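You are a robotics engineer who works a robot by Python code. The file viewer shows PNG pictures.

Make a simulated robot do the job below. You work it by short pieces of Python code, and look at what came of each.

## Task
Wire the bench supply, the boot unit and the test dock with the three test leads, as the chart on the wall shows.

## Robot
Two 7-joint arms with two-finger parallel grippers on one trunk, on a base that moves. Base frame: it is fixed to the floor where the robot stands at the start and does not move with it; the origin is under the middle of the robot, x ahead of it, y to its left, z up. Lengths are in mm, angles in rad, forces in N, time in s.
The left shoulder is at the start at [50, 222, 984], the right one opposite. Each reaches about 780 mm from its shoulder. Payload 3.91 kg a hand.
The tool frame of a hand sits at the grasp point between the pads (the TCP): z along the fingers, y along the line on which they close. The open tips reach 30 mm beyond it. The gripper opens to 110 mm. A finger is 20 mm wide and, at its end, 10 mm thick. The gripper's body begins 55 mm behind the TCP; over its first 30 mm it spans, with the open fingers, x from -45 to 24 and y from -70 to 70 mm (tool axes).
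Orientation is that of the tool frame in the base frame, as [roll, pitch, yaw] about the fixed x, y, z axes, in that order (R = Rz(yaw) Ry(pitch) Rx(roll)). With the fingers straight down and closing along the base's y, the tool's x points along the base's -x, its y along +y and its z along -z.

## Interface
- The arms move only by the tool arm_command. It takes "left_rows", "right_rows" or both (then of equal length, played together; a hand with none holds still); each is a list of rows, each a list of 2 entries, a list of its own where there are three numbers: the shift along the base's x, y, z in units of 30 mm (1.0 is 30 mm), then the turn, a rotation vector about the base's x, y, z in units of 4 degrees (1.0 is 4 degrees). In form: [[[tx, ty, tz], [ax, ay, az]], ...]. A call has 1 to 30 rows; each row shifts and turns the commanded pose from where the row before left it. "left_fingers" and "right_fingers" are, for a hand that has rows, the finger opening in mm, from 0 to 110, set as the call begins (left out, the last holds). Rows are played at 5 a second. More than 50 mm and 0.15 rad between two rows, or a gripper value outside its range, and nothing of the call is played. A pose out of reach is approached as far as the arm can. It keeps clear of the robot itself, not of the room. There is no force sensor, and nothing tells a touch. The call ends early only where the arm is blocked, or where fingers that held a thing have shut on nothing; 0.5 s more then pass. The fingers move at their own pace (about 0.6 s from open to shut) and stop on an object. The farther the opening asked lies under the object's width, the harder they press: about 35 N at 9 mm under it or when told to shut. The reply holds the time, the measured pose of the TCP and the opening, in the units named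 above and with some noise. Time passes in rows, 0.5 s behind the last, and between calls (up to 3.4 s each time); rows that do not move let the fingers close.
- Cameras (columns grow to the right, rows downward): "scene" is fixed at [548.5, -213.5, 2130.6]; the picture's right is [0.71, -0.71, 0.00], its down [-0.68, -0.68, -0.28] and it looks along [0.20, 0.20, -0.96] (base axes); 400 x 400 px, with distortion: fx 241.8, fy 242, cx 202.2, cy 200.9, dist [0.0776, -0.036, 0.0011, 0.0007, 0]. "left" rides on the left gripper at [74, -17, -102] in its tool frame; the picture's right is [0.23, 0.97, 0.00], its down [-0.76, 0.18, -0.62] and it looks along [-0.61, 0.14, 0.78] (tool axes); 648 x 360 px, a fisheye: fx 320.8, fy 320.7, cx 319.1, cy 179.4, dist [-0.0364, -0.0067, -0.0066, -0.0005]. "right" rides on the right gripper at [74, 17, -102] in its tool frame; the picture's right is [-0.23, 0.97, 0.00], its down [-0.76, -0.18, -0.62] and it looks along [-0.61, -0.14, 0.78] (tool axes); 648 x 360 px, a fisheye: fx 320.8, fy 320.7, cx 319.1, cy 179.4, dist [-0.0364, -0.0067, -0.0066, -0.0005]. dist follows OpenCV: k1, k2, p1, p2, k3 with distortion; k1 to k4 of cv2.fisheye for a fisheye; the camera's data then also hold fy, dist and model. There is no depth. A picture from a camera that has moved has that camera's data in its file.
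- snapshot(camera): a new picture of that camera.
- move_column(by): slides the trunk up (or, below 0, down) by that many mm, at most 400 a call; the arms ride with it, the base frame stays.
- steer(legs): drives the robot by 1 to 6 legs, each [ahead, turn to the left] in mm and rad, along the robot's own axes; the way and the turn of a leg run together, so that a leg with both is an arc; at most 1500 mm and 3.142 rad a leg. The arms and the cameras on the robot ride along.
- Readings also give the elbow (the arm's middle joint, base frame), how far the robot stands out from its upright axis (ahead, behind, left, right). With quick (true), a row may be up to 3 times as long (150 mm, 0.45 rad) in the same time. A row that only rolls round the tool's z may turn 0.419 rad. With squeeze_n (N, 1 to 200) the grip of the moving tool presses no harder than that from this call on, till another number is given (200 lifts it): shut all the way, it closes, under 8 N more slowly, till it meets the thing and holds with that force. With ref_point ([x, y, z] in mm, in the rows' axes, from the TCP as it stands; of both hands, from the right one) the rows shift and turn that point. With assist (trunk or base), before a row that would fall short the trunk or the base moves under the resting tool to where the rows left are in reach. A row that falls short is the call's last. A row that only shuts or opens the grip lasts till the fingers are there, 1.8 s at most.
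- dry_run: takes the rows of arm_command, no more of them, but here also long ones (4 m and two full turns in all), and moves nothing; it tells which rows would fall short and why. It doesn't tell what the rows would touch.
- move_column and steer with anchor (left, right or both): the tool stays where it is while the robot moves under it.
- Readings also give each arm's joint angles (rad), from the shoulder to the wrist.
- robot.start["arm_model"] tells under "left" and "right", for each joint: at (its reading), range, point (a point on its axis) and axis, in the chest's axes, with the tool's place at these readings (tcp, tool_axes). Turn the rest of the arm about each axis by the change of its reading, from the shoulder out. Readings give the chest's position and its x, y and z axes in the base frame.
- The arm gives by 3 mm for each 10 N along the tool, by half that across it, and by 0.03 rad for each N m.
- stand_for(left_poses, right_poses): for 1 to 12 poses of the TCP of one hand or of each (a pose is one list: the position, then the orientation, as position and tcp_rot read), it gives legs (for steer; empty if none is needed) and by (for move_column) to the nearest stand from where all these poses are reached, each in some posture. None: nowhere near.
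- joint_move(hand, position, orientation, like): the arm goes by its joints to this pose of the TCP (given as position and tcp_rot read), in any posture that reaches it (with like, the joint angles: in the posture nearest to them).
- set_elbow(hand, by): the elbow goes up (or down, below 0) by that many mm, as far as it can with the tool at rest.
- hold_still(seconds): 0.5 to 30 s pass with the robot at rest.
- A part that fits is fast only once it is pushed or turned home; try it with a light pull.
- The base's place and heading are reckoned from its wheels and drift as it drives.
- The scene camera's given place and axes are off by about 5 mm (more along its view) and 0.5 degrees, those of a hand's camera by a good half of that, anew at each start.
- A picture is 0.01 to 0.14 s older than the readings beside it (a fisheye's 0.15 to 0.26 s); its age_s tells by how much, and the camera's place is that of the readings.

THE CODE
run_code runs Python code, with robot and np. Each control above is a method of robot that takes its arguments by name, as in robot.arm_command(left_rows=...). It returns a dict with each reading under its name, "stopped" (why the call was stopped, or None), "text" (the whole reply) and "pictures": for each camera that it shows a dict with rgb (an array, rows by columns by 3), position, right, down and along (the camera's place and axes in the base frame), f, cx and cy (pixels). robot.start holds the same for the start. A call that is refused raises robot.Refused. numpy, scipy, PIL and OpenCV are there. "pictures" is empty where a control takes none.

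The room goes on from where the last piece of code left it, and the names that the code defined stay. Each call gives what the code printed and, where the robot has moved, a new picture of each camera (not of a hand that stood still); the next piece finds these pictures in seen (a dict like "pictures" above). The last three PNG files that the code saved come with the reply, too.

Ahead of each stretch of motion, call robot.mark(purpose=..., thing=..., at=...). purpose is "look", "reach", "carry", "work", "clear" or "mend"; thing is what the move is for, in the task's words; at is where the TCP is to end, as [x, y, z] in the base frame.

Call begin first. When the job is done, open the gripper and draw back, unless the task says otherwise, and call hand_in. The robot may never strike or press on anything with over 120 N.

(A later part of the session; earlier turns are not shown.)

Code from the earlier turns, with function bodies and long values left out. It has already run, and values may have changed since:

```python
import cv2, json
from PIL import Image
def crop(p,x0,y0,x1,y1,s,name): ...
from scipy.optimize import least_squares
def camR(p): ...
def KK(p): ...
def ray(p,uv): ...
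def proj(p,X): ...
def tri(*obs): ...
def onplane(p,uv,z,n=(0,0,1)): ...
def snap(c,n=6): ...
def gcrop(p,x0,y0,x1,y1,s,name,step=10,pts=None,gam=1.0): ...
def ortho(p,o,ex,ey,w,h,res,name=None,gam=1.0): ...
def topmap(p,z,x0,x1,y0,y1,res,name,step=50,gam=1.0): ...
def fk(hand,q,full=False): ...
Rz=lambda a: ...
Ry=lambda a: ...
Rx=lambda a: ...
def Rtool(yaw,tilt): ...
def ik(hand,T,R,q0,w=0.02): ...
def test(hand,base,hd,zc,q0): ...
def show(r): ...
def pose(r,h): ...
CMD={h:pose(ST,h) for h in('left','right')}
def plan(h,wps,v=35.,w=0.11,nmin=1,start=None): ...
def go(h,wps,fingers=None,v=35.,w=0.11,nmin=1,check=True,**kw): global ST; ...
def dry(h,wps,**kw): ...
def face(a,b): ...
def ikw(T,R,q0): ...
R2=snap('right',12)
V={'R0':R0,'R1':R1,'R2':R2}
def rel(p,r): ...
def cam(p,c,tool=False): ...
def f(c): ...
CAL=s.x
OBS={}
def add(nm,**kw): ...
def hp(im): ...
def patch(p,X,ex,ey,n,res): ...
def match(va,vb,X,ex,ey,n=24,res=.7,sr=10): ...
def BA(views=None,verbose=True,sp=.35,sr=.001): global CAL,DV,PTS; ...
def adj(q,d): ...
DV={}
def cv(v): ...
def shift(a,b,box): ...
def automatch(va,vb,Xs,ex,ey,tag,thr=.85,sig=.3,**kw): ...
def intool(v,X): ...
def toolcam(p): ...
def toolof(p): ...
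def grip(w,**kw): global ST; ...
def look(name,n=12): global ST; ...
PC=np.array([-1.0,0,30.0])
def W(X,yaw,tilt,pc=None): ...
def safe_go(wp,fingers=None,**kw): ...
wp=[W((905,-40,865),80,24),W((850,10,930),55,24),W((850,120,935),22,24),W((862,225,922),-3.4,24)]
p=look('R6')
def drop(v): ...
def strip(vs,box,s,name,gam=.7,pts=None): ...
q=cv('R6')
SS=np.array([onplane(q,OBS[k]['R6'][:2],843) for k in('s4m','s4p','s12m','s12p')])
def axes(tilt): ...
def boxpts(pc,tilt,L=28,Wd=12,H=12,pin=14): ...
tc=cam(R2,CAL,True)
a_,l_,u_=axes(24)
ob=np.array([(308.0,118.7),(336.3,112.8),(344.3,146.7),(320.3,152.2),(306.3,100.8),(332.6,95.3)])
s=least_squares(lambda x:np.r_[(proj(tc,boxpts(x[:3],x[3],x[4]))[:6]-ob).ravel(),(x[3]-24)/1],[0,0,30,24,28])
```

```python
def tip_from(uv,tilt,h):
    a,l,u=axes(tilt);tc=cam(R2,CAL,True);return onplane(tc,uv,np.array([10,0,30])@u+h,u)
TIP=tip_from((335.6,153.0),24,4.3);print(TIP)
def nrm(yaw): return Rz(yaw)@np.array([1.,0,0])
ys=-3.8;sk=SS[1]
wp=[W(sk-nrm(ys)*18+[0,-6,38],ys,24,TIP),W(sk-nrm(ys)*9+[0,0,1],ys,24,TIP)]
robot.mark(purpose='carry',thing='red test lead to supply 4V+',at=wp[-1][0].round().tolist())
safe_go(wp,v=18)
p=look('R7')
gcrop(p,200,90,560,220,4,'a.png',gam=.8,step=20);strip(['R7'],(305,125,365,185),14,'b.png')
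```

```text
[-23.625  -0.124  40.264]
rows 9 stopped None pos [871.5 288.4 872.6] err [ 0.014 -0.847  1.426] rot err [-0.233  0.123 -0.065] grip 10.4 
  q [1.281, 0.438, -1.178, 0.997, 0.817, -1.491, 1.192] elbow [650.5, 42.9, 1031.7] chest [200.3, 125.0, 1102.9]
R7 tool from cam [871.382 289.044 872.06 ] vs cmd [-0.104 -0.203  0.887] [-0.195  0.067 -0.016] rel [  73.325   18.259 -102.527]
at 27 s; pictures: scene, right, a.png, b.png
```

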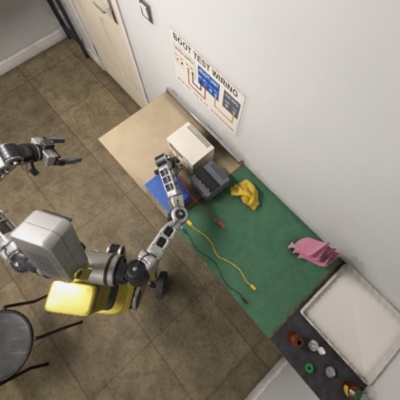

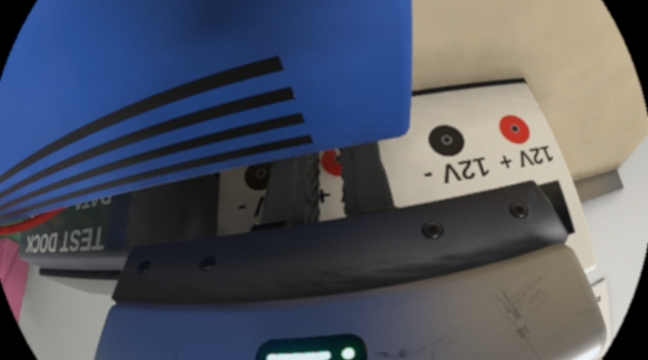

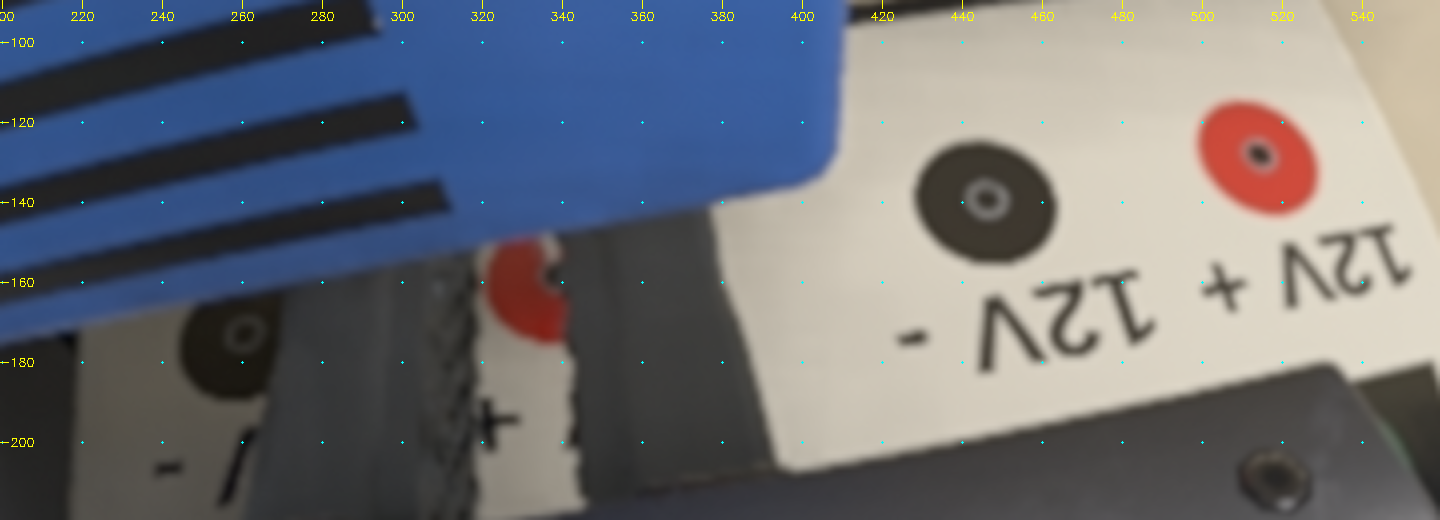

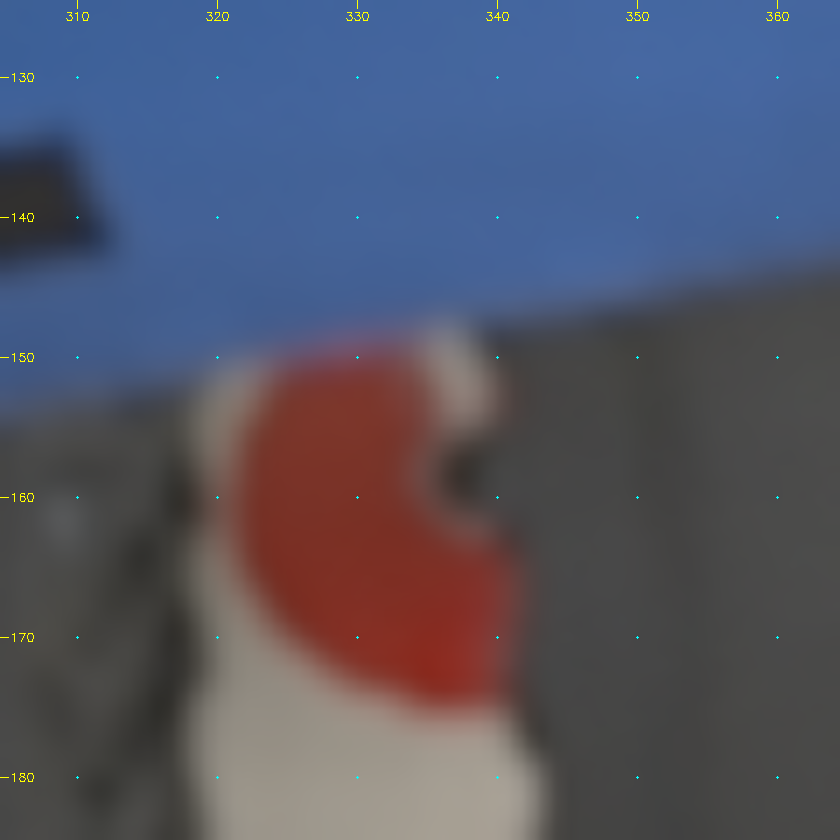

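```python
from scipy.ndimage import map_coordinates
def lin(p): return (p['rgb']/255.)**2.2
def sample(img,uv): return np.stack([map_coordinates(img[...,c],[uv[:,1],uv[:,0]],order=3,mode='nearest') for c in range(3)],-1)
def disc(v,X,yaw,r0=9.8,ang=(0,360),sr=2.5):
    q=cv(v);ex=nrm(yaw-90);ey=np.array([0,0,1.]);X=np.array(X,float);img=lin(q)
    for it in range(3):
        A=np.radians(np.arange(ang[0],ang[1],6));rs=np.arange(r0-sr,r0+sr,.1)
        D=np.cos(A)[:,None]*ex+np.sin(A)[:,None]*ey
        I=sample(img,proj(q,(X+D[:,None]*rs[None,:,None]).reshape(-1,3))).reshape(len(A),len(rs),3)
        g=np.linalg.norm(np.gradient(I,axis=1),axis=2);w=np.clip(g-.6*g.max(1,keepdims=True),0,None);r=(w*rs).sum(1)/w.sum(1)
        pp=np.c_[r*np.cos(A),r*np.sin(A)]
        s=least_squares(lambda x:np.linalg.norm(pp-x[:2],axis=1)-x[2],[0,0,r0],loss='cauchy',f_scale=.15)
        X=X+s.x[0]*ex+s.x[1]*ey;r0=s.x[2]
    print(v,'disc r',round(r0,2),'mad',np.median(abs(s.fun)).round(2),proj(q,X));return tuple(proj(q,X))
def onface(v,uv,X,yaw): return onplane(cv(v),uv,nrm(yaw)@X,nrm(yaw))
for k in('s4m','s4p','s12m','s12p'): add(k,R6=(*disc('R6',onface('R6',OBS[k]['R6'][:2],sk,ys),ys),.2))
add('s4m',R7=(260.7,172.7));add('s4p',R7=(337.8,158.3,.7))
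for k,uv in(('s12m',(446.2,139.3)),('s12p',(514.3,128))): add(k,R7=(*disc('R7',onface('R7',uv,sk,ys),ys),.2))
ex=nrm(ys-90);ez=np.array([0,0,1.])
automatch('R7','R6',[onface('R7',uv,sk,ys) for uv in[(458,172),(475,168),(507,163),(530,158)]],ex,ez,'sup',n=14,res=.5)
BA(sp=.6,sr=.0015,verbose=False)
for k in('s4m','s4p','s12m','s12p'): print(k,PTS[k],intool('R7',PTS[k]),proj(cv('R7'),PTS[k]))
print([PTS[k] for k in PTS if k.startswith('_sup')],DV['R6'],DV['R7'])
A_=np.array(axes(24));print('socket - tip (fwd,left,up)',A_@(intool('R7',PTS['s4p'])-TIP))
```

```text
R6 disc r 11.19 mad 0.04 [350.883  80.948]
R6 disc r 11.03 mad 0.05 [411.637  71.214]
R6 disc r 11.06 mad 0.07 [484.127  63.143]
R6 disc r 10.89 mad 0.06 [529.041  60.313]
R7 disc r 11.05 mad 0.05 [446.168 139.748]
R7 disc r 10.93 mad 0.03 [514.256 128.633]
R7 R6 matches 4
CAL [-0.207 -3.252 -1.305] [ 0.16  -0.055 -0.178] sd [0.397 0.39  0.584] [0.127 0.144 0.114] dz -0.024212290021845856 rms 0.5843456764127244
s4m [915.687 238.685 842.662] [-31.333 -47.002  46.34 ] [260.612 172.697]
s4p [917.554 285.977 843.89 ] [-30.728   0.304  44.533] [338.501 158.829]
s12m [922.74  349.508 843.096] [-31.364  64.042  45.424] [446.101 139.715]
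s12p [925.761 396.788 843.139] [-31.331 111.418  45.167] [514.269 128.633]
[array([922.817, 350.31 , 864.645]), array([923.497, 360.983, 864.18 ]), array([924.877, 382.024, 864.881]), array([926.235, 399.284, 864.507])] [-0.455 -0.104 -0.405  0.     0.001 -0.001] [ 0.096 -0.169  0.039 -0.    -0.    -0.   ]
socket - tip (fwd,left,up) [ 8.225  0.428 -1.012]
at 27 s; pictures: none, as the robot has not moved
```

```python
def off(f,l,u,yaw):
    T,R=CMD['right'];return (T+Rz(yaw)@np.array([f,l,u],float),R)
wp=[off(5,.25,-1.7,ys),off(9,.25,-1.95,ys),off(13.5,.25,-1.95,ys)]
robot.mark(purpose='work',thing='red test lead into supply 4V+',at=off(24,0,-2,ys)[0].round().tolist())
go('right',wp,v=3.5)
p=look('R8')
gcrop(p,200,90,560,220,4,'a.png',gam=.8,step=20);strip(['R6','R7','R8'],(310,125,355,185),11,'b.png')
```

```text
rows 6 stopped None pos [883.2 289.9 871.8] err [-1.773  1.298  2.576] rot err [-0.124  0.174 -0.19 ] grip 10.4 
  q [1.295, 0.412, -1.171, 0.909, 0.819, -1.457, 1.143] elbow [652.6, 50.0, 1030.2] chest [200.0, 125.0, 1102.9]
R8 tool from cam [884.219 289.753 870.701] vs cmd [-0.753  1.152  1.477] [-0.132  0.189 -0.075] rel [  72.125   18.13  -102.097]
at 29 s; pictures: scene, right, a.png, b.png
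```

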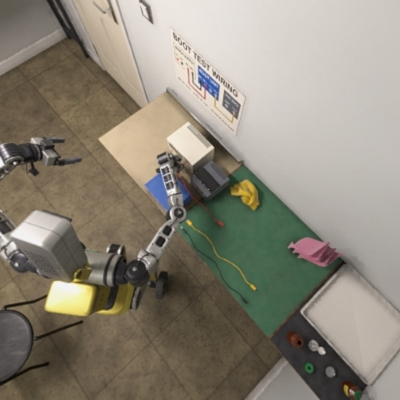

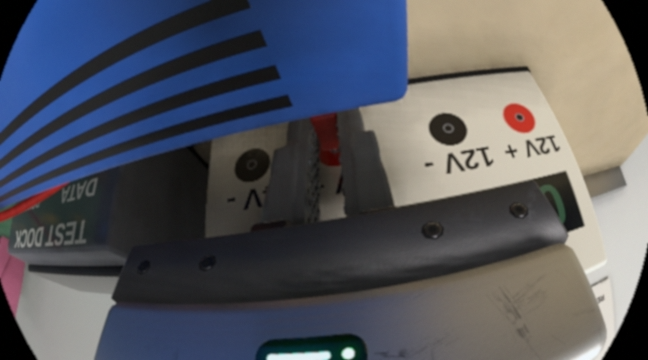

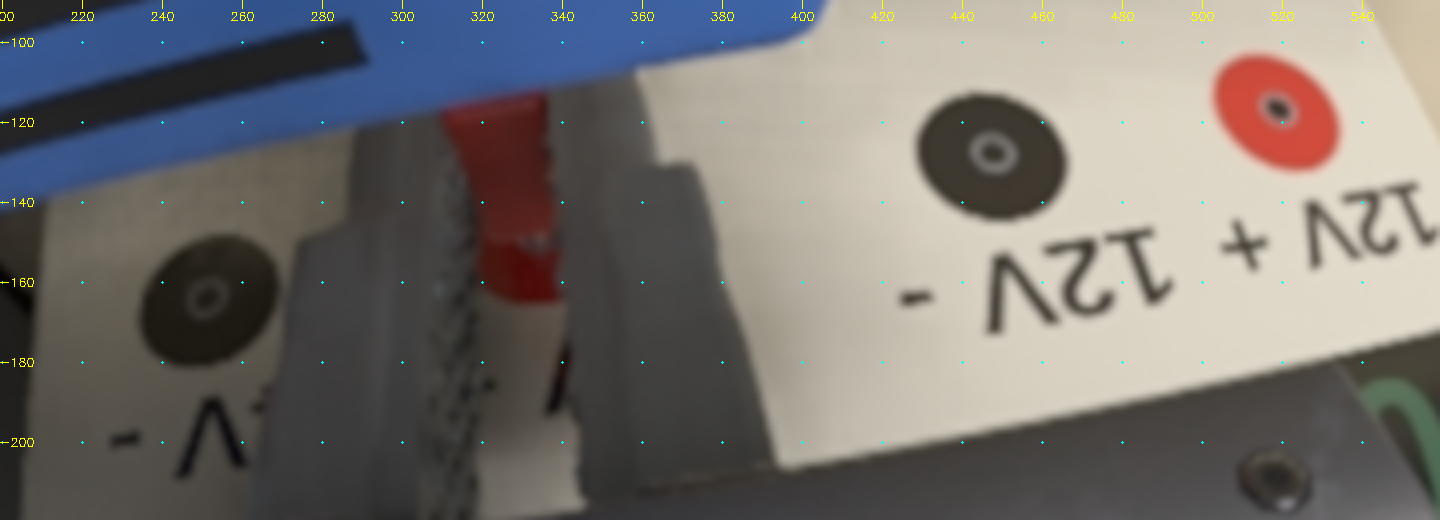

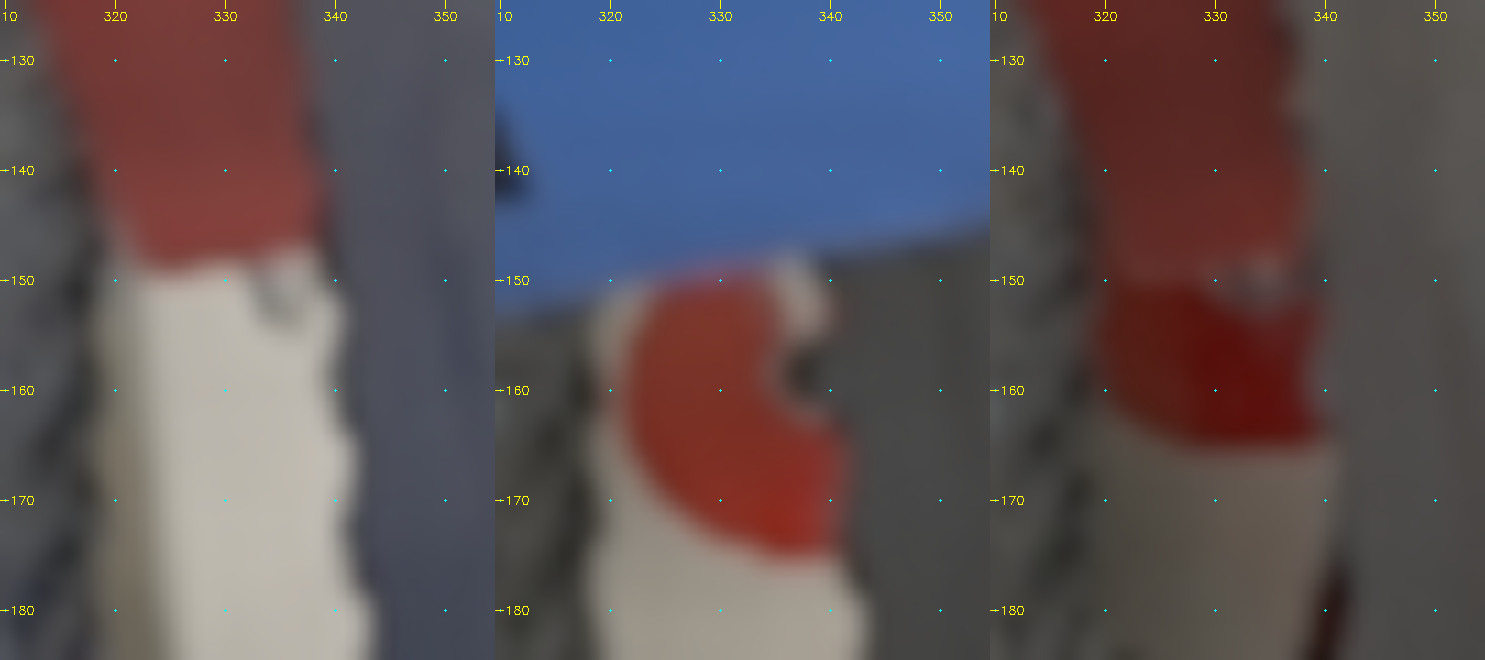

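```python
for k,uv in(('s4m',(251.5,164.5)),('s12m',(447.7,128.3)),('s12p',(518.7,117.3))): add(k,R8=(*disc('R8',onface('R8',uv,sk,ys),ys,r0=11),.2))
OBS['s4p'].pop('R7');add('s4m',R7=(260.7,173.2))
BA(sp=.6,sr=.0015,verbose=False)
def S4P(): 
    a,b,c=PTS['s4m'],PTS['s12m'],PTS['s12p'];return a+(b-a)/np.linalg.norm(b-a)*np.linalg.norm(c-b)
for v in('R7','R8'):
    print(v,DV[v],[A_@(intool(v,PTS[k])-TIP) for k in('s4m','s12m','s12p')],'4V+',A_@(intool(v,S4P())-TIP),proj(cv(v),S4P()))
print(PTS['s4m'],S4P(),PTS['s12m'],PTS['s12p'])
```

```text
R8 disc r 11.08 mad 0.07 [251.402 164.425]
R8 disc r 11.01 mad 0.04 [447.673 128.26 ]
R8 disc r 10.89 mad 0.03 [518.946 117.286]
CAL [-0.127 -3.197 -1.279] [ 0.168 -0.088 -0.152] sd [0.39  0.385 0.582] [0.126 0.14  0.111] dz -0.030912839587693444 rms 0.5728740536763328
R7 [ 0.053  0.125 -0.32  -0.     0.     0.   ] [array([ 10.377, -47.11 ,  -2.581]), array([10.73 , 64.693, -2.444]), array([ 10.731, 112.538,  -2.311])] 4V+ [10.529  0.735 -2.523] [339.35  158.455]
R8 [-0.142 -0.368  0.4   -0.    -0.    -0.   ] [array([ -2.137, -48.091,  -1.92 ]), array([-1.946, 63.713, -1.881]), array([ -2.015, 111.557,  -1.791])] 4V+ [-2.055 -0.246 -1.903] [334.126 148.179]
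[916.468 238.738 842.063] [919.798 286.467 841.954] [924.248 350.271 841.807] [927.427 398.01  841.772]
at 29 s; pictures: none, as the robot has not moved
```

```python
p=snap('right',60);V['R8']['rgb']=p['rgb']
def sharp(im,sig=1.0,lam=.02):
    g=(im/255.)**2.2;fy=np.fft.fftfreq(g.shape[0])[:,None];fx=np.fft.fftfreq(g.shape[1])[None]
    H=np.exp(-2*np.pi**2*sig**2*(fx**2+fy**2));G=(H*(1+lam)/(H*H+lam))[...,None]
    return 255*np.clip(np.fft.ifft2(np.fft.fft2(g,axes=(0,1))*G,axes=(0,1)).real,0,1)**(1/2.2)
def zoom(vs,box,s,name):
    x0,y0,x1,y1=box;rows=[[],[]]
    for v in vs:
        im=sharp(V[v]['rgb'])[y0:y1,x0:x1]
        g=im[...,1]-.2*im[...,0]
        for r,a in zip(rows,(im/im.max()*255,np.repeat(((g-g.min())/(np.percentile(g,97)-g.min())*255)[...,None],3,2))):
            o=np.clip(cv2.resize(a.astype(np.float32),None,fx=s,fy=s,interpolation=cv2.INTER_CUBIC),0,255).astype(np.uint8).copy()
            for x in range(-(-x0//5)*5,x1,5):
                cv2.putText(o,str(x),(int((x-x0+.5)*s)-12,12),0,.4,(255,255,0),1)
                for y in range(-(-y0//5)*5,y1,5): cv2.circle(o,(int((x-x0+.5)*s),int((y-y0+.5)*s)),1,(0,255,255),-1);cv2.putText(o,str(y),(2,int((y-y0+.5)*s)+4),0,.4,(255,255,0),1)
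            r.append(o)
    Image.fromarray(np.vstack([np.hstack(r) for r in rows])).save(name)
zoom(['R5','R7','R8'],(320,139,348,168),17,'a.png');zoom(['R8'],(434,115,462,144),17,'b.png')
```

```text
at 29 s; pictures: a.png, b.png
```

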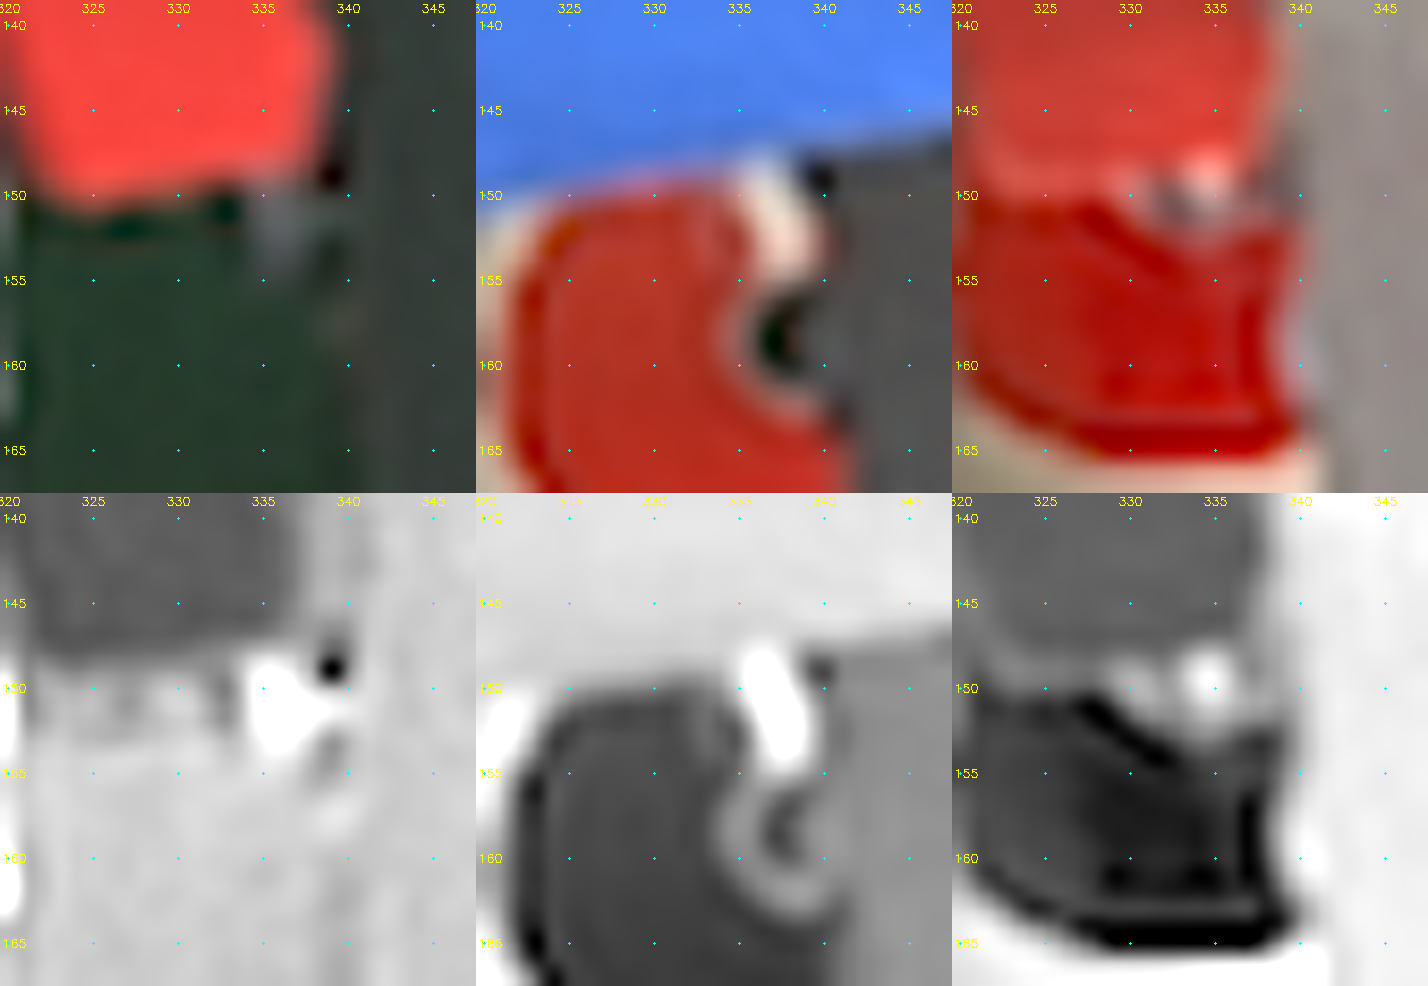

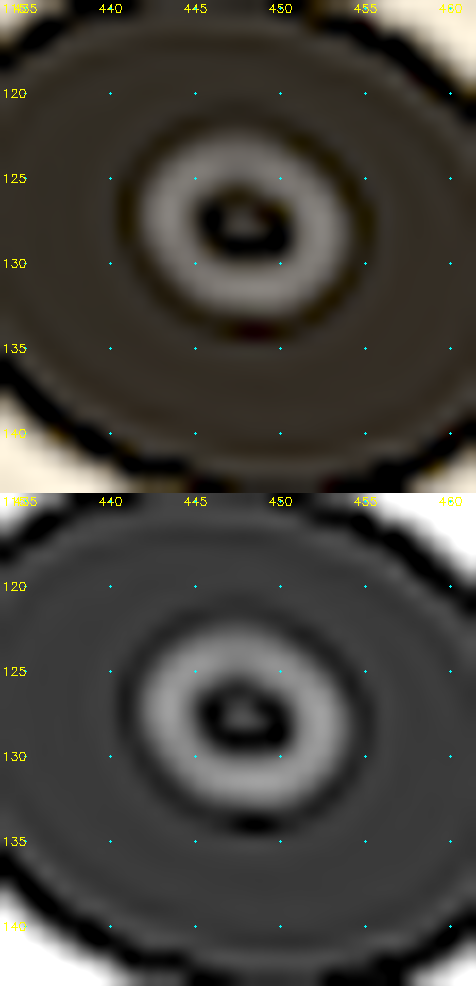

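```python
go('right',[off(12,0,-.4,ys)],v=3)
p=look('R9')
def track(v,keys,yaw,X,r0=11,**kw):
    for k in keys: add(k,**{v:(*disc(v,PTS[k],yaw,r0=r0,sr=4,**kw),.2)})
def locate(v):
    ks=[k for k in OBS if v in OBS[k] and k in PTS];X=np.array([PTS[k] for k in ks]);o=np.array([OBS[k][v] for k in ks])
    s=least_squares(lambda d:np.r_[((proj(adj(cam(V[v],CAL),d),X)-o[:,:2])/o[:,2:]).ravel(),d[:3]/3,d[3:]/.0015],np.zeros(6),x_scale='jac');DV[v]=s.x;print(v,'DV',s.x[:3],np.degrees(s.x[3:]),'res',abs(s.fun).max().round(1))
track('R9',('s4m','s12m','s12p'),ys,sk);locate('R9');print(A_@(intool('R9',S4P())-TIP))
strip(['R6','R8','R9'],(300,90,355,175),9,'b.png')
```

```text
rows 7 stopped None pos [892.3 288.7 871.4] err [-4.646  0.894  2.576] rot err [-0.162  0.406 -0.156] grip 10.4 
  q [1.307, 0.387, -1.168, 0.836, 0.822, -1.435, 1.103] elbow [649.9, 59.3, 1037.0] chest [198.5, 123.3, 1103.6]
R9 tool from cam [893.998 288.46  870.405] vs cmd [-2.949  0.654  1.581] [-0.195  0.444 -0.105] rel [  73.589   16.719 -103.374]
R9 disc r 11.03 mad 0.06 [246.176 157.817]
R9 disc r 10.94 mad 0.04 [449.344 120.045]
R9 disc r 10.83 mad 0.03 [522.559 109.462]
R9 DV [-2.202  0.416  0.87 ] [ 0.029 -0.001 -0.018] res 0.7
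[-9.633 -0.265 -1.928]
at 31 s; pictures: scene, right, b.png
```

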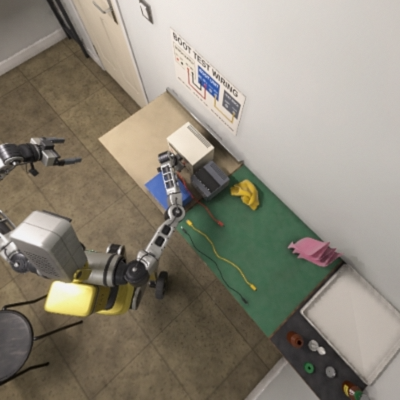

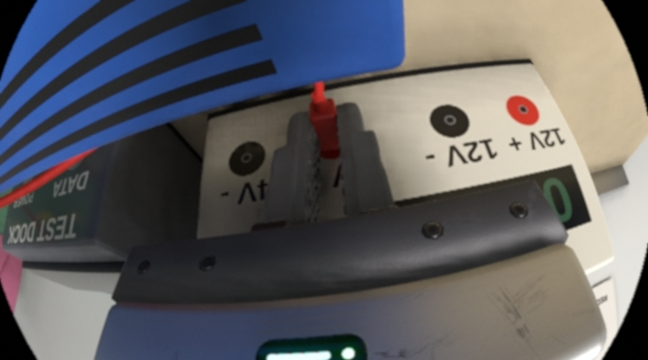

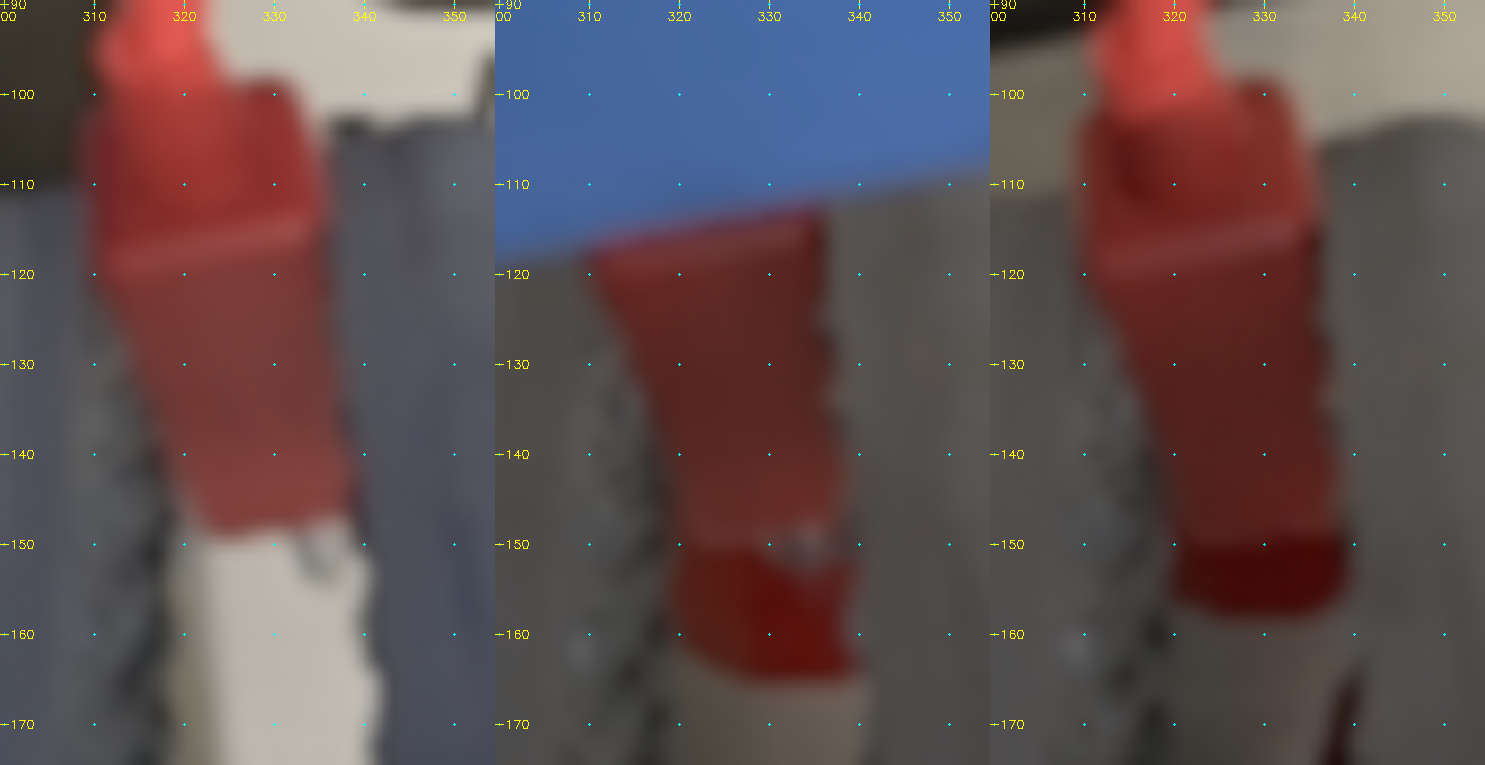

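```python
go('right',[off(-6.2,0,.6,ys)],v=2.5)
p=look('R10')
track('R10',('s4m','s12m','s12p'),ys,sk);locate('R10');print(A_@(intool('R10',S4P())-TIP))
strip(['R9','R10'],(300,90,355,175),9,'b.png')
```

```text
rows 3 stopped None pos [891.9 288.5 871. ] err [1.14  0.283 1.576] rot err [ 0.071 -0.184  0.136] grip 10.4 
  q [1.299, 0.405, -1.168, 0.878, 0.813, -1.438, 1.121] elbow [651.0, 55.0, 1035.4] chest [201.6, 123.8, 1103.3]
R10 tool from cam [891.529 288.457 870.424] vs cmd [0.769 0.239 1.   ] [ 0.085 -0.348  0.112] rel [  72.53    16.578 -102.939]
R10 disc r 11.19 mad 0.06 [246.134 158.04 ]
R10 disc r 11.1 mad 0.05 [449.243 119.966]
R10 disc r 10.98 mad 0.04 [522.037 109.319]
R10 DV [-0.194  0.102  0.411] [-0.01   0.     0.011] res 0.2
[-9.598 -0.197 -1.88 ]
at 33 s; pictures: scene, b.png
```

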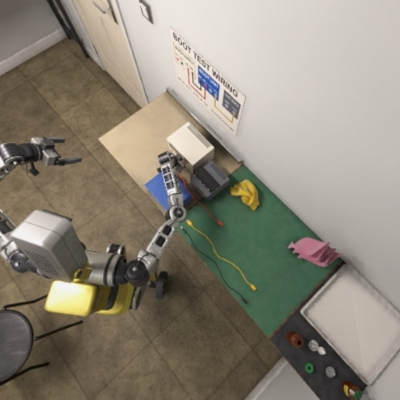

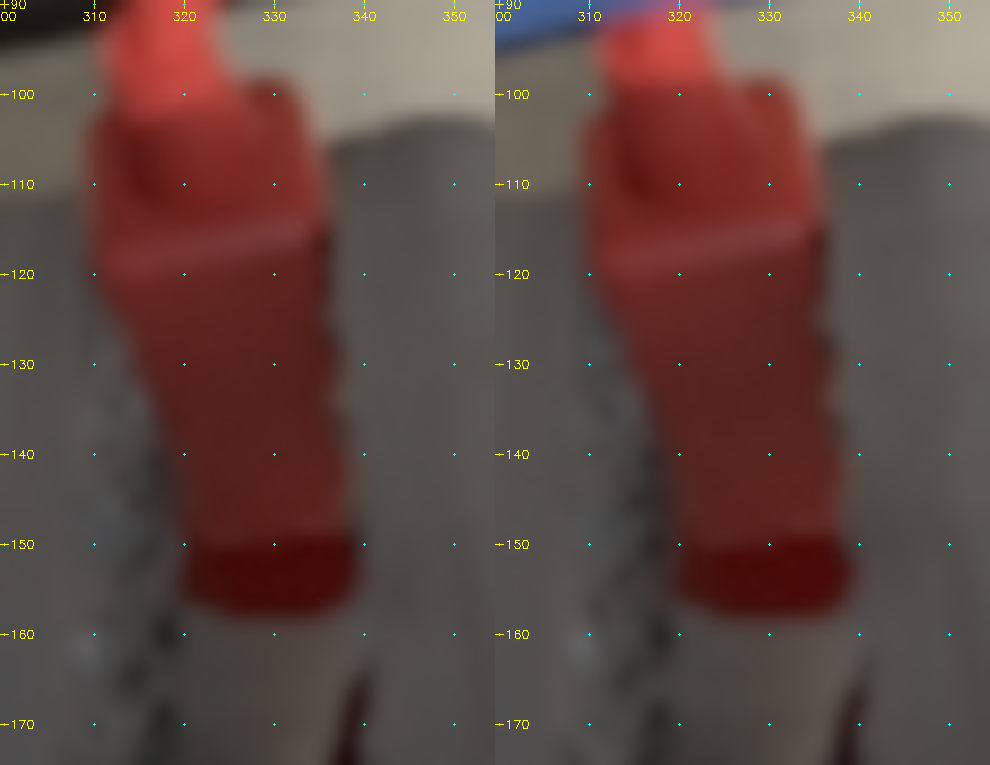

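```python
S=snap('scene',10)
def scn(S):
    q=dict(S);q['position']=S['position']+np.array([7,-4,0]);return q
topmap(scn(S),808,560,1000,-300,350,.6,'a.png')
```

```text
at 33 s; pictures: a.png
```

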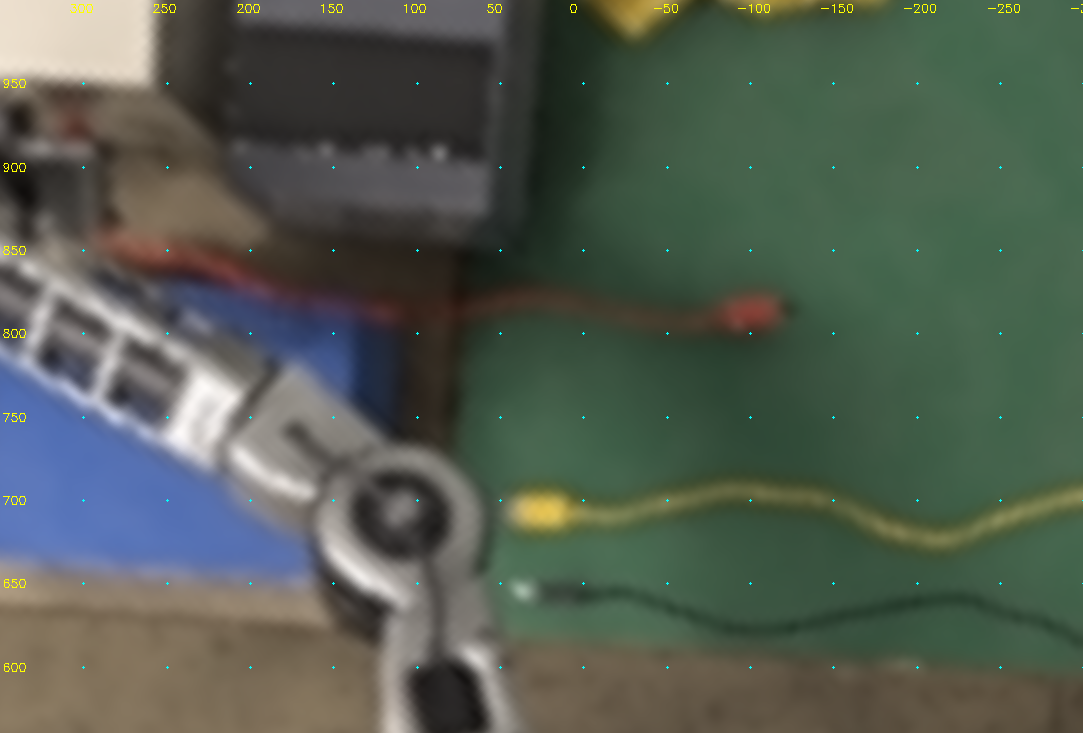

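```python
robot.mark(purpose='clear',thing='red test lead',at=off(-14,0,95,ys)[0].round().tolist())
go('right',[off(.8,0,.6,ys)],fingers=36,nmin=3)
PC=np.array([-0.8,0,29.7])
def hover(X,yaw,tilt,d): return W(X,yaw,tilt,PC+[0,0,d])
wp=[off(-5,0,30,ys),off(-16,-4,95,ys),W((850,170,955),-30,21),W((820,10,945),-68,18),hover((812,-103,809),-85,18,85),hover((812,-103,809),-85,18,32)]
robot.mark(purpose='reach',thing='red test lead, other plug',at=wp[-1][0].round().tolist())
safe_go(wp,v=30)
p=look('R11')
strip(['R11'],(285,55,375,145),11,'a.png')
```

```text
rows 3 stopped None pos [890.6 287.7 871.4] err [-0.958 -0.464  1.376] rot err [-0.188  0.005  0.073] grip 36.0 
  q [1.3, 0.401, -1.166, 0.873, 0.815, -1.443, 1.117] elbow [652.3, 52.0, 1035.2] chest [201.1, 123.5, 1103.4]
rows 21 stopped None pos [808.9 -85.3 868.3] err [-1.372 -2.052  0.867] rot err [0.12  0.043 0.101] grip 36.0 
  q [1.227, 1.414, -1.356, 1.611, 1.283, -1.66, 2.311] elbow [595.8, -223.1, 1084.9] chest [201.1, 123.5, 1103.7]
R11 tool from cam [809.764 -84.155 867.868] vs cmd [-0.508 -0.906  0.435] [0.099 0.1   0.134] rel [  74.842   18.077 -103.165]
at 39 s; pictures: scene, right, a.png
```

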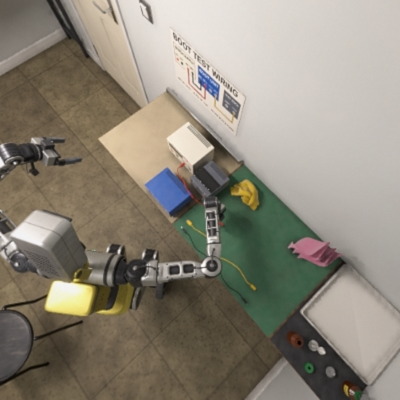

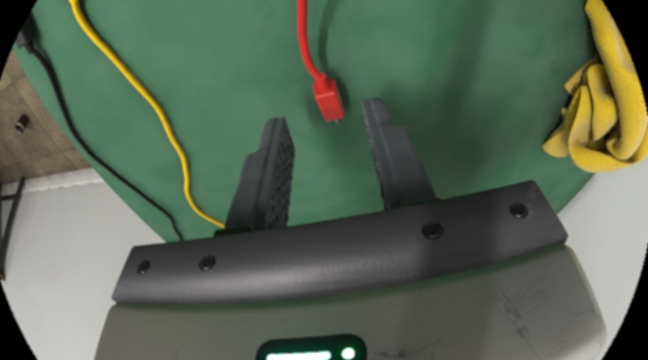

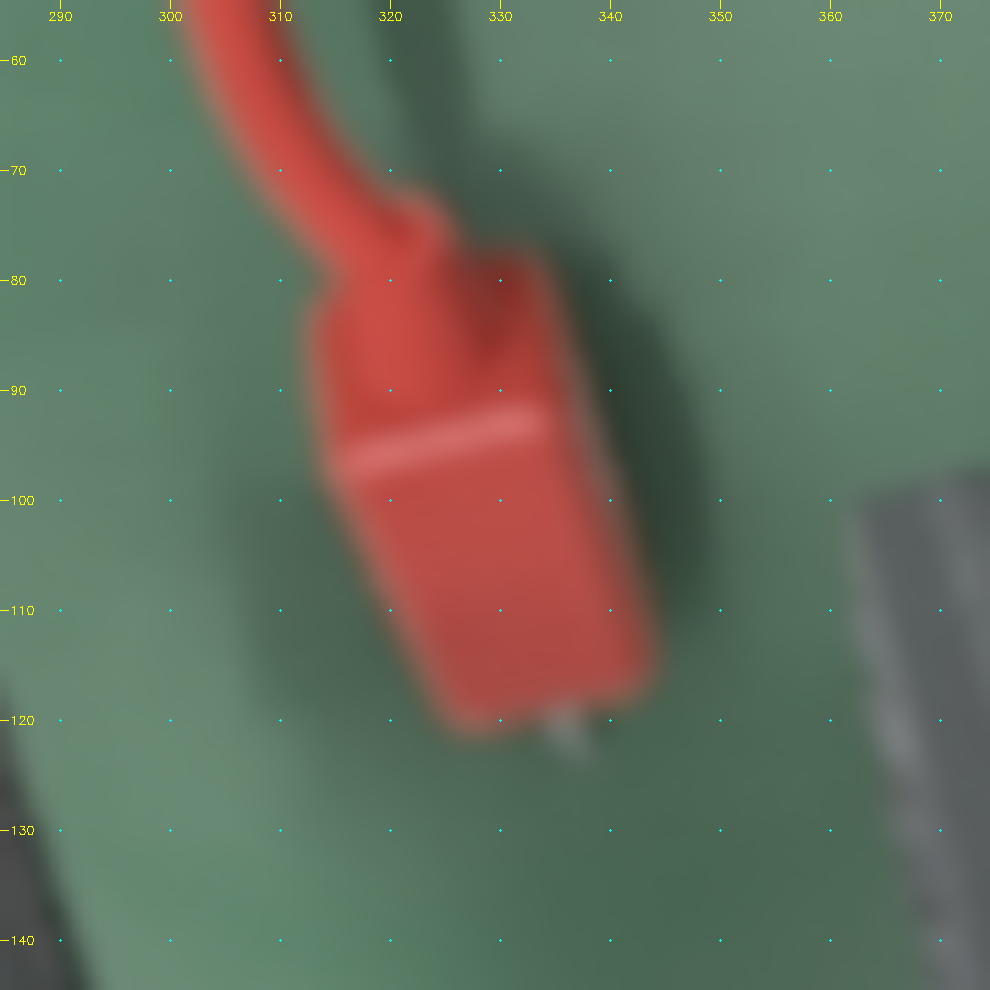

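```python
ZM=802.3
def Rplug(yaw,pitch,roll): return Rz(yaw)@Ry(pitch)@Rx(roll)   # pitch>0 nose down
def model(L,Wd,H,pin): return np.array([[sa*L/2,sl*Wd/2,su*H/2] for sa,sl,su in[(-1,-1,1),(-1,1,1),(1,1,1),(1,-1,1),(-1,-1,-1),(-1,1,-1),(1,1,-1),(1,-1,-1)]]+[[L/2+pin,0,0]])
def fitplug(v,obs,yaw0,dims=(26,12,12,12),sp=30,sr=10,sz=.7):
    q=cam(V[v],CAL);ids=list(obs);o=np.array([obs[i] for i in ids]);M=model(*dims)
    def f(x):
        X=x[:3]+M@Rplug(*x[3:]).T
        return np.r_[((proj(q,X[ids])-o)/.5).ravel(),(X[:8,2].min()-ZM)/sz,x[4]/sp,x[5]/sr]
    s=least_squares(f,np.r_[onplane(q,o.mean(0),ZM+8),yaw0,1,0.1]);print(v,'plug',s.x[:3],'ypr',s.x[3:],'res',(s.fun*.5).round(1));return s.x
x=fitplug('R11',{0:(313.7,97.2),1:(336.7,91.7),2:(345.3,117.3),3:(325.2,122.7),4:(311.7,81.8),5:(333.3,76.3),8:(336.8,122.3)},-85)
fitplug('R3',{0:(310.7,90.8),1:(333.5,86),2:(342.5,117.7),3:(321.3,122.7),4:(309.5,77),5:(330,72.3),8:(335,126.3)},85)
fitplug('R4b',dict(zip([0,1,2,3,4,5,8],list(ob)+[(334.8,153.6)])),85);
```

```text
R11 plug [ 812.928 -103.941  810.185] ypr [-82.778  11.351  -1.374] res [ 0.6  0.6 -0.   0.5 -0.3  0.8 -0.   0.1 -0.3 -1.  -0.4 -1.   0.4  0.1 -0.5  0.2 -0.1]
R3 plug [922.516 -37.774 807.9  ] ypr [85.583 -3.066 -0.739] res [-0.2  0.7  0.1  0.1 -0.   0.9  0.5  0.4 -0.8 -0.6  0.7 -1.  -0.2 -0.4 -0.8 -0.1 -0. ]
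R4b plug [922.862 -38.31  807.825] ypr [84.56  -2.394 -1.298] res [ 0.6  0.6 -0.4  0.7  0.1  0.9  0.2  0.3  0.  -1.  -0.4 -1.2 -0.1 -0.1 -0.8 -0.  -0.1]
at 39 s; pictures: none, as the robot has not moved
```

```python
wp=[W((813.4,-102.8,810.5),-83,6,np.array([-1.7,0,26.5]))]
robot.mark(purpose='reach',thing='red test lead, other plug',at=wp[-1][0].round().tolist())
safe_go(wp,v=9,w=.06)
p=look('R12')
strip(['R12'],(275,80,385,180),10,'a.png')
```

```text
rows 6 stopped None pos [ 812.4 -100.4  836. ] err [-0.456 -2.027 -0.677] rot err [ 0.002 -0.149  0.132] grip 36.0 
  q [1.143, 1.496, -1.368, 1.546, 1.454, -1.401, 2.149] elbow [579.6, -240.9, 1088.4] chest [201.2, 123.5, 1103.7]
R12 tool from cam [812.829 -99.189 836.315] vs cmd [-0.027 -0.817 -0.362] [-0.011 -0.126  0.127] rel [  75.156   18.499 -102.595]
at 41 s; pictures: scene, right, a.png
```

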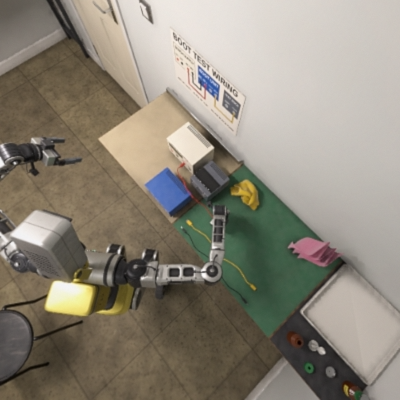

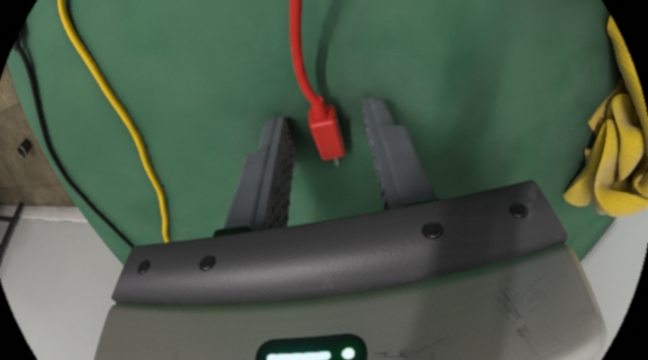

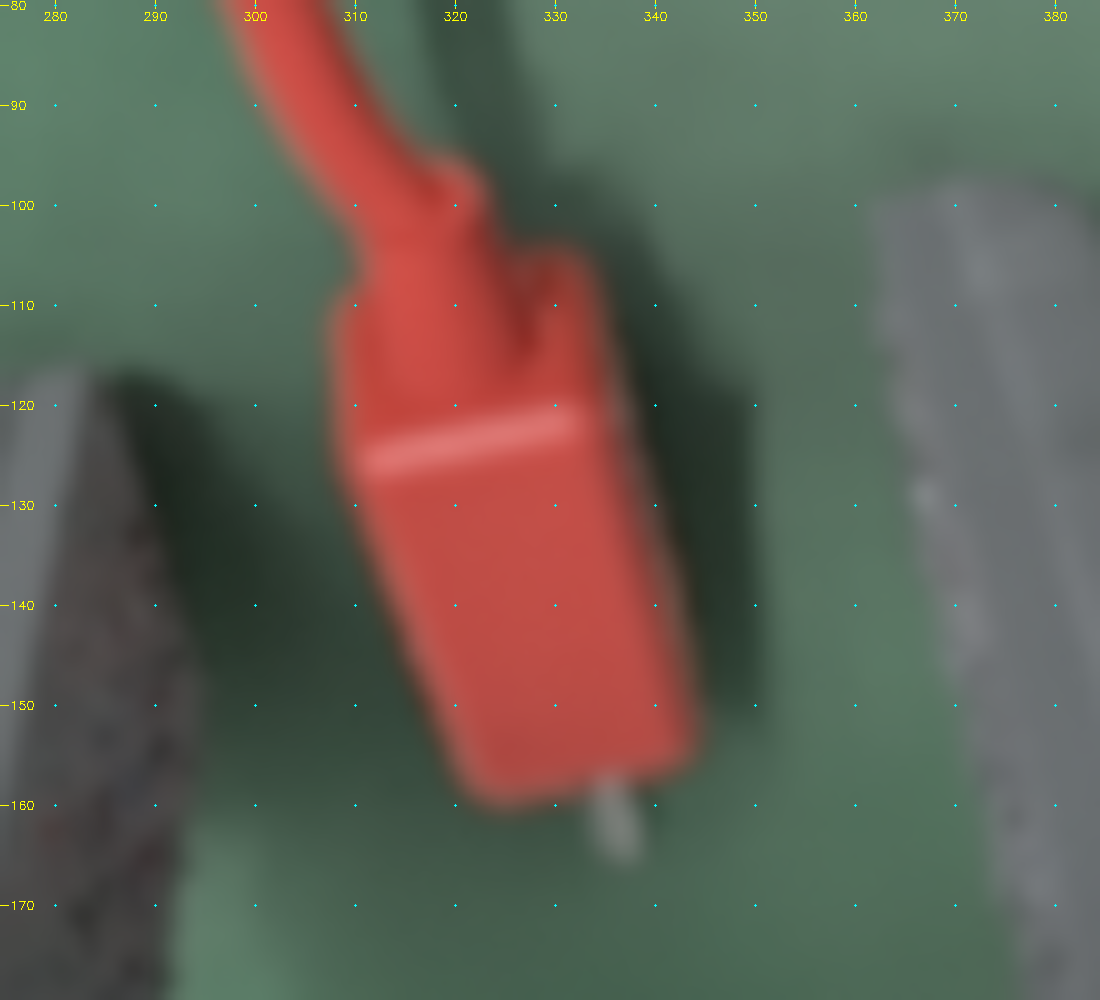

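```python
o12={0:(307.5,126.2),1:(336.5,119.8),2:(345.8,156),3:(321.3,161.5),4:(306.8,109),5:(333,102.8),8:(336.9,164.3)}
x=fitplug('R12',o12,-83)
def inhand(v,x,pin=25):
    T,R=toolof(V[v]);a=R.T@Rplug(*x[3:])[:,0];pc=R.T@(x[:3]-T);print('pc',pc,'rel tilt',np.degrees(np.arctan2(a[2],-a[0])),'tip',pc+a*pin)
inhand('R12',x)
grip(0)
p=look('R13')
strip(['R12','R13'],(300,90,355,175),10,'a.png')
```

```text
R12 plug [ 812.97  -104.351  810.276] ypr [-82.283  10.757  -1.146] res [ 1.   0.2 -0.8  0.5 -0.1  0.9  0.5  0.4  0.  -1.  -0.5 -0.7 -0.2 -0.2 -0.3  0.2 -0.1]
pc [-2.377 -0.557 26.434] rel tilt 16.7857005394846 tip [-26.311  -0.314  33.653]
grip 10.6 None [812.3, -100.6, 836.3]
R13 tool from cam [812.831 -99.188 836.314] vs cmd [-0.026 -0.816 -0.364] [-0.009 -0.127  0.128] rel [  75.156   18.499 -102.595]
at 42 s; pictures: scene, right, a.png
```

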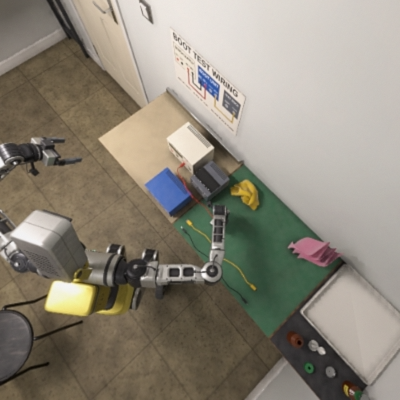

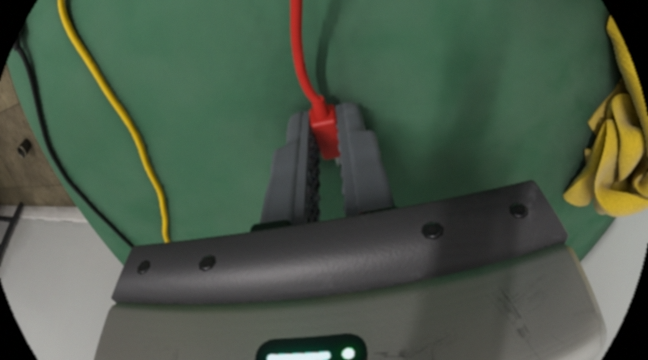

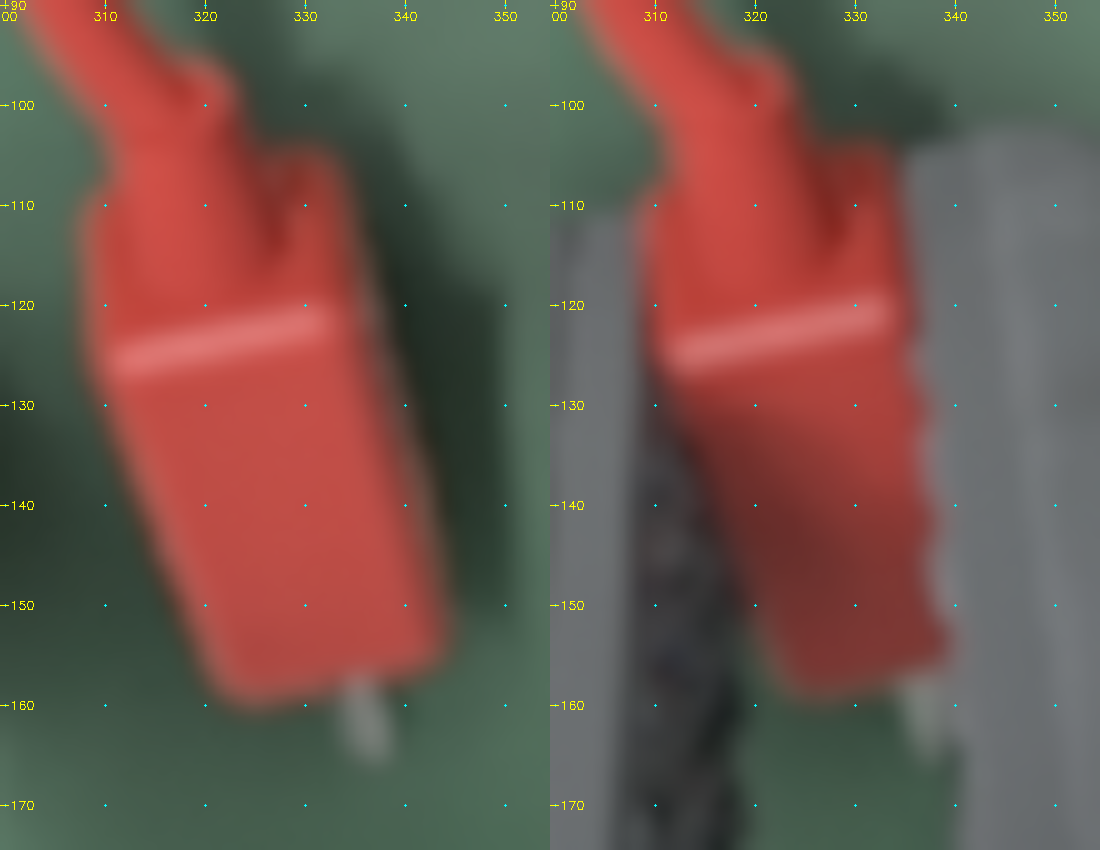

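```python
t2=19.3;yb=-4.6;pc2=np.array([-3.5,0,28.])
wp=[W((805,-75,870),-80,10,pc2),W((765,35,970),-62,16,pc2),W((690,165,1005),-36,t2,pc2),W((620,280,995),-12,t2,pc2),W((590,295,945),yb,t2,pc2)]
robot.mark(purpose='carry',thing='red test lead to boot unit IN+',at=wp[-1][0].round().tolist())
safe_go(wp,v=28)
p=look('R14')
gcrop(p,100,0,460,180,4,'a.png',gam=.8,step=20)
```

```text
rows 23 stopped None pos [576.2 296.2 970.9] err [-1.283  0.193  0.63 ] rot err [ 0.027 -0.068 -0.006] grip 10.6 
  q [1.885, 0.417, -1.745, 1.963, 1.552, -1.63, 2.227] elbow [651.4, 48.7, 1186.7] chest [201.1, 123.6, 1103.6]
R14 tool from cam [576.814 296.102 970.516] vs cmd [-0.668  0.095  0.247] [ 0.008 -0.033 -0.083] rel [  73.931   17.111 -101.087]
at 48 s; pictures: scene, right, a.png
```

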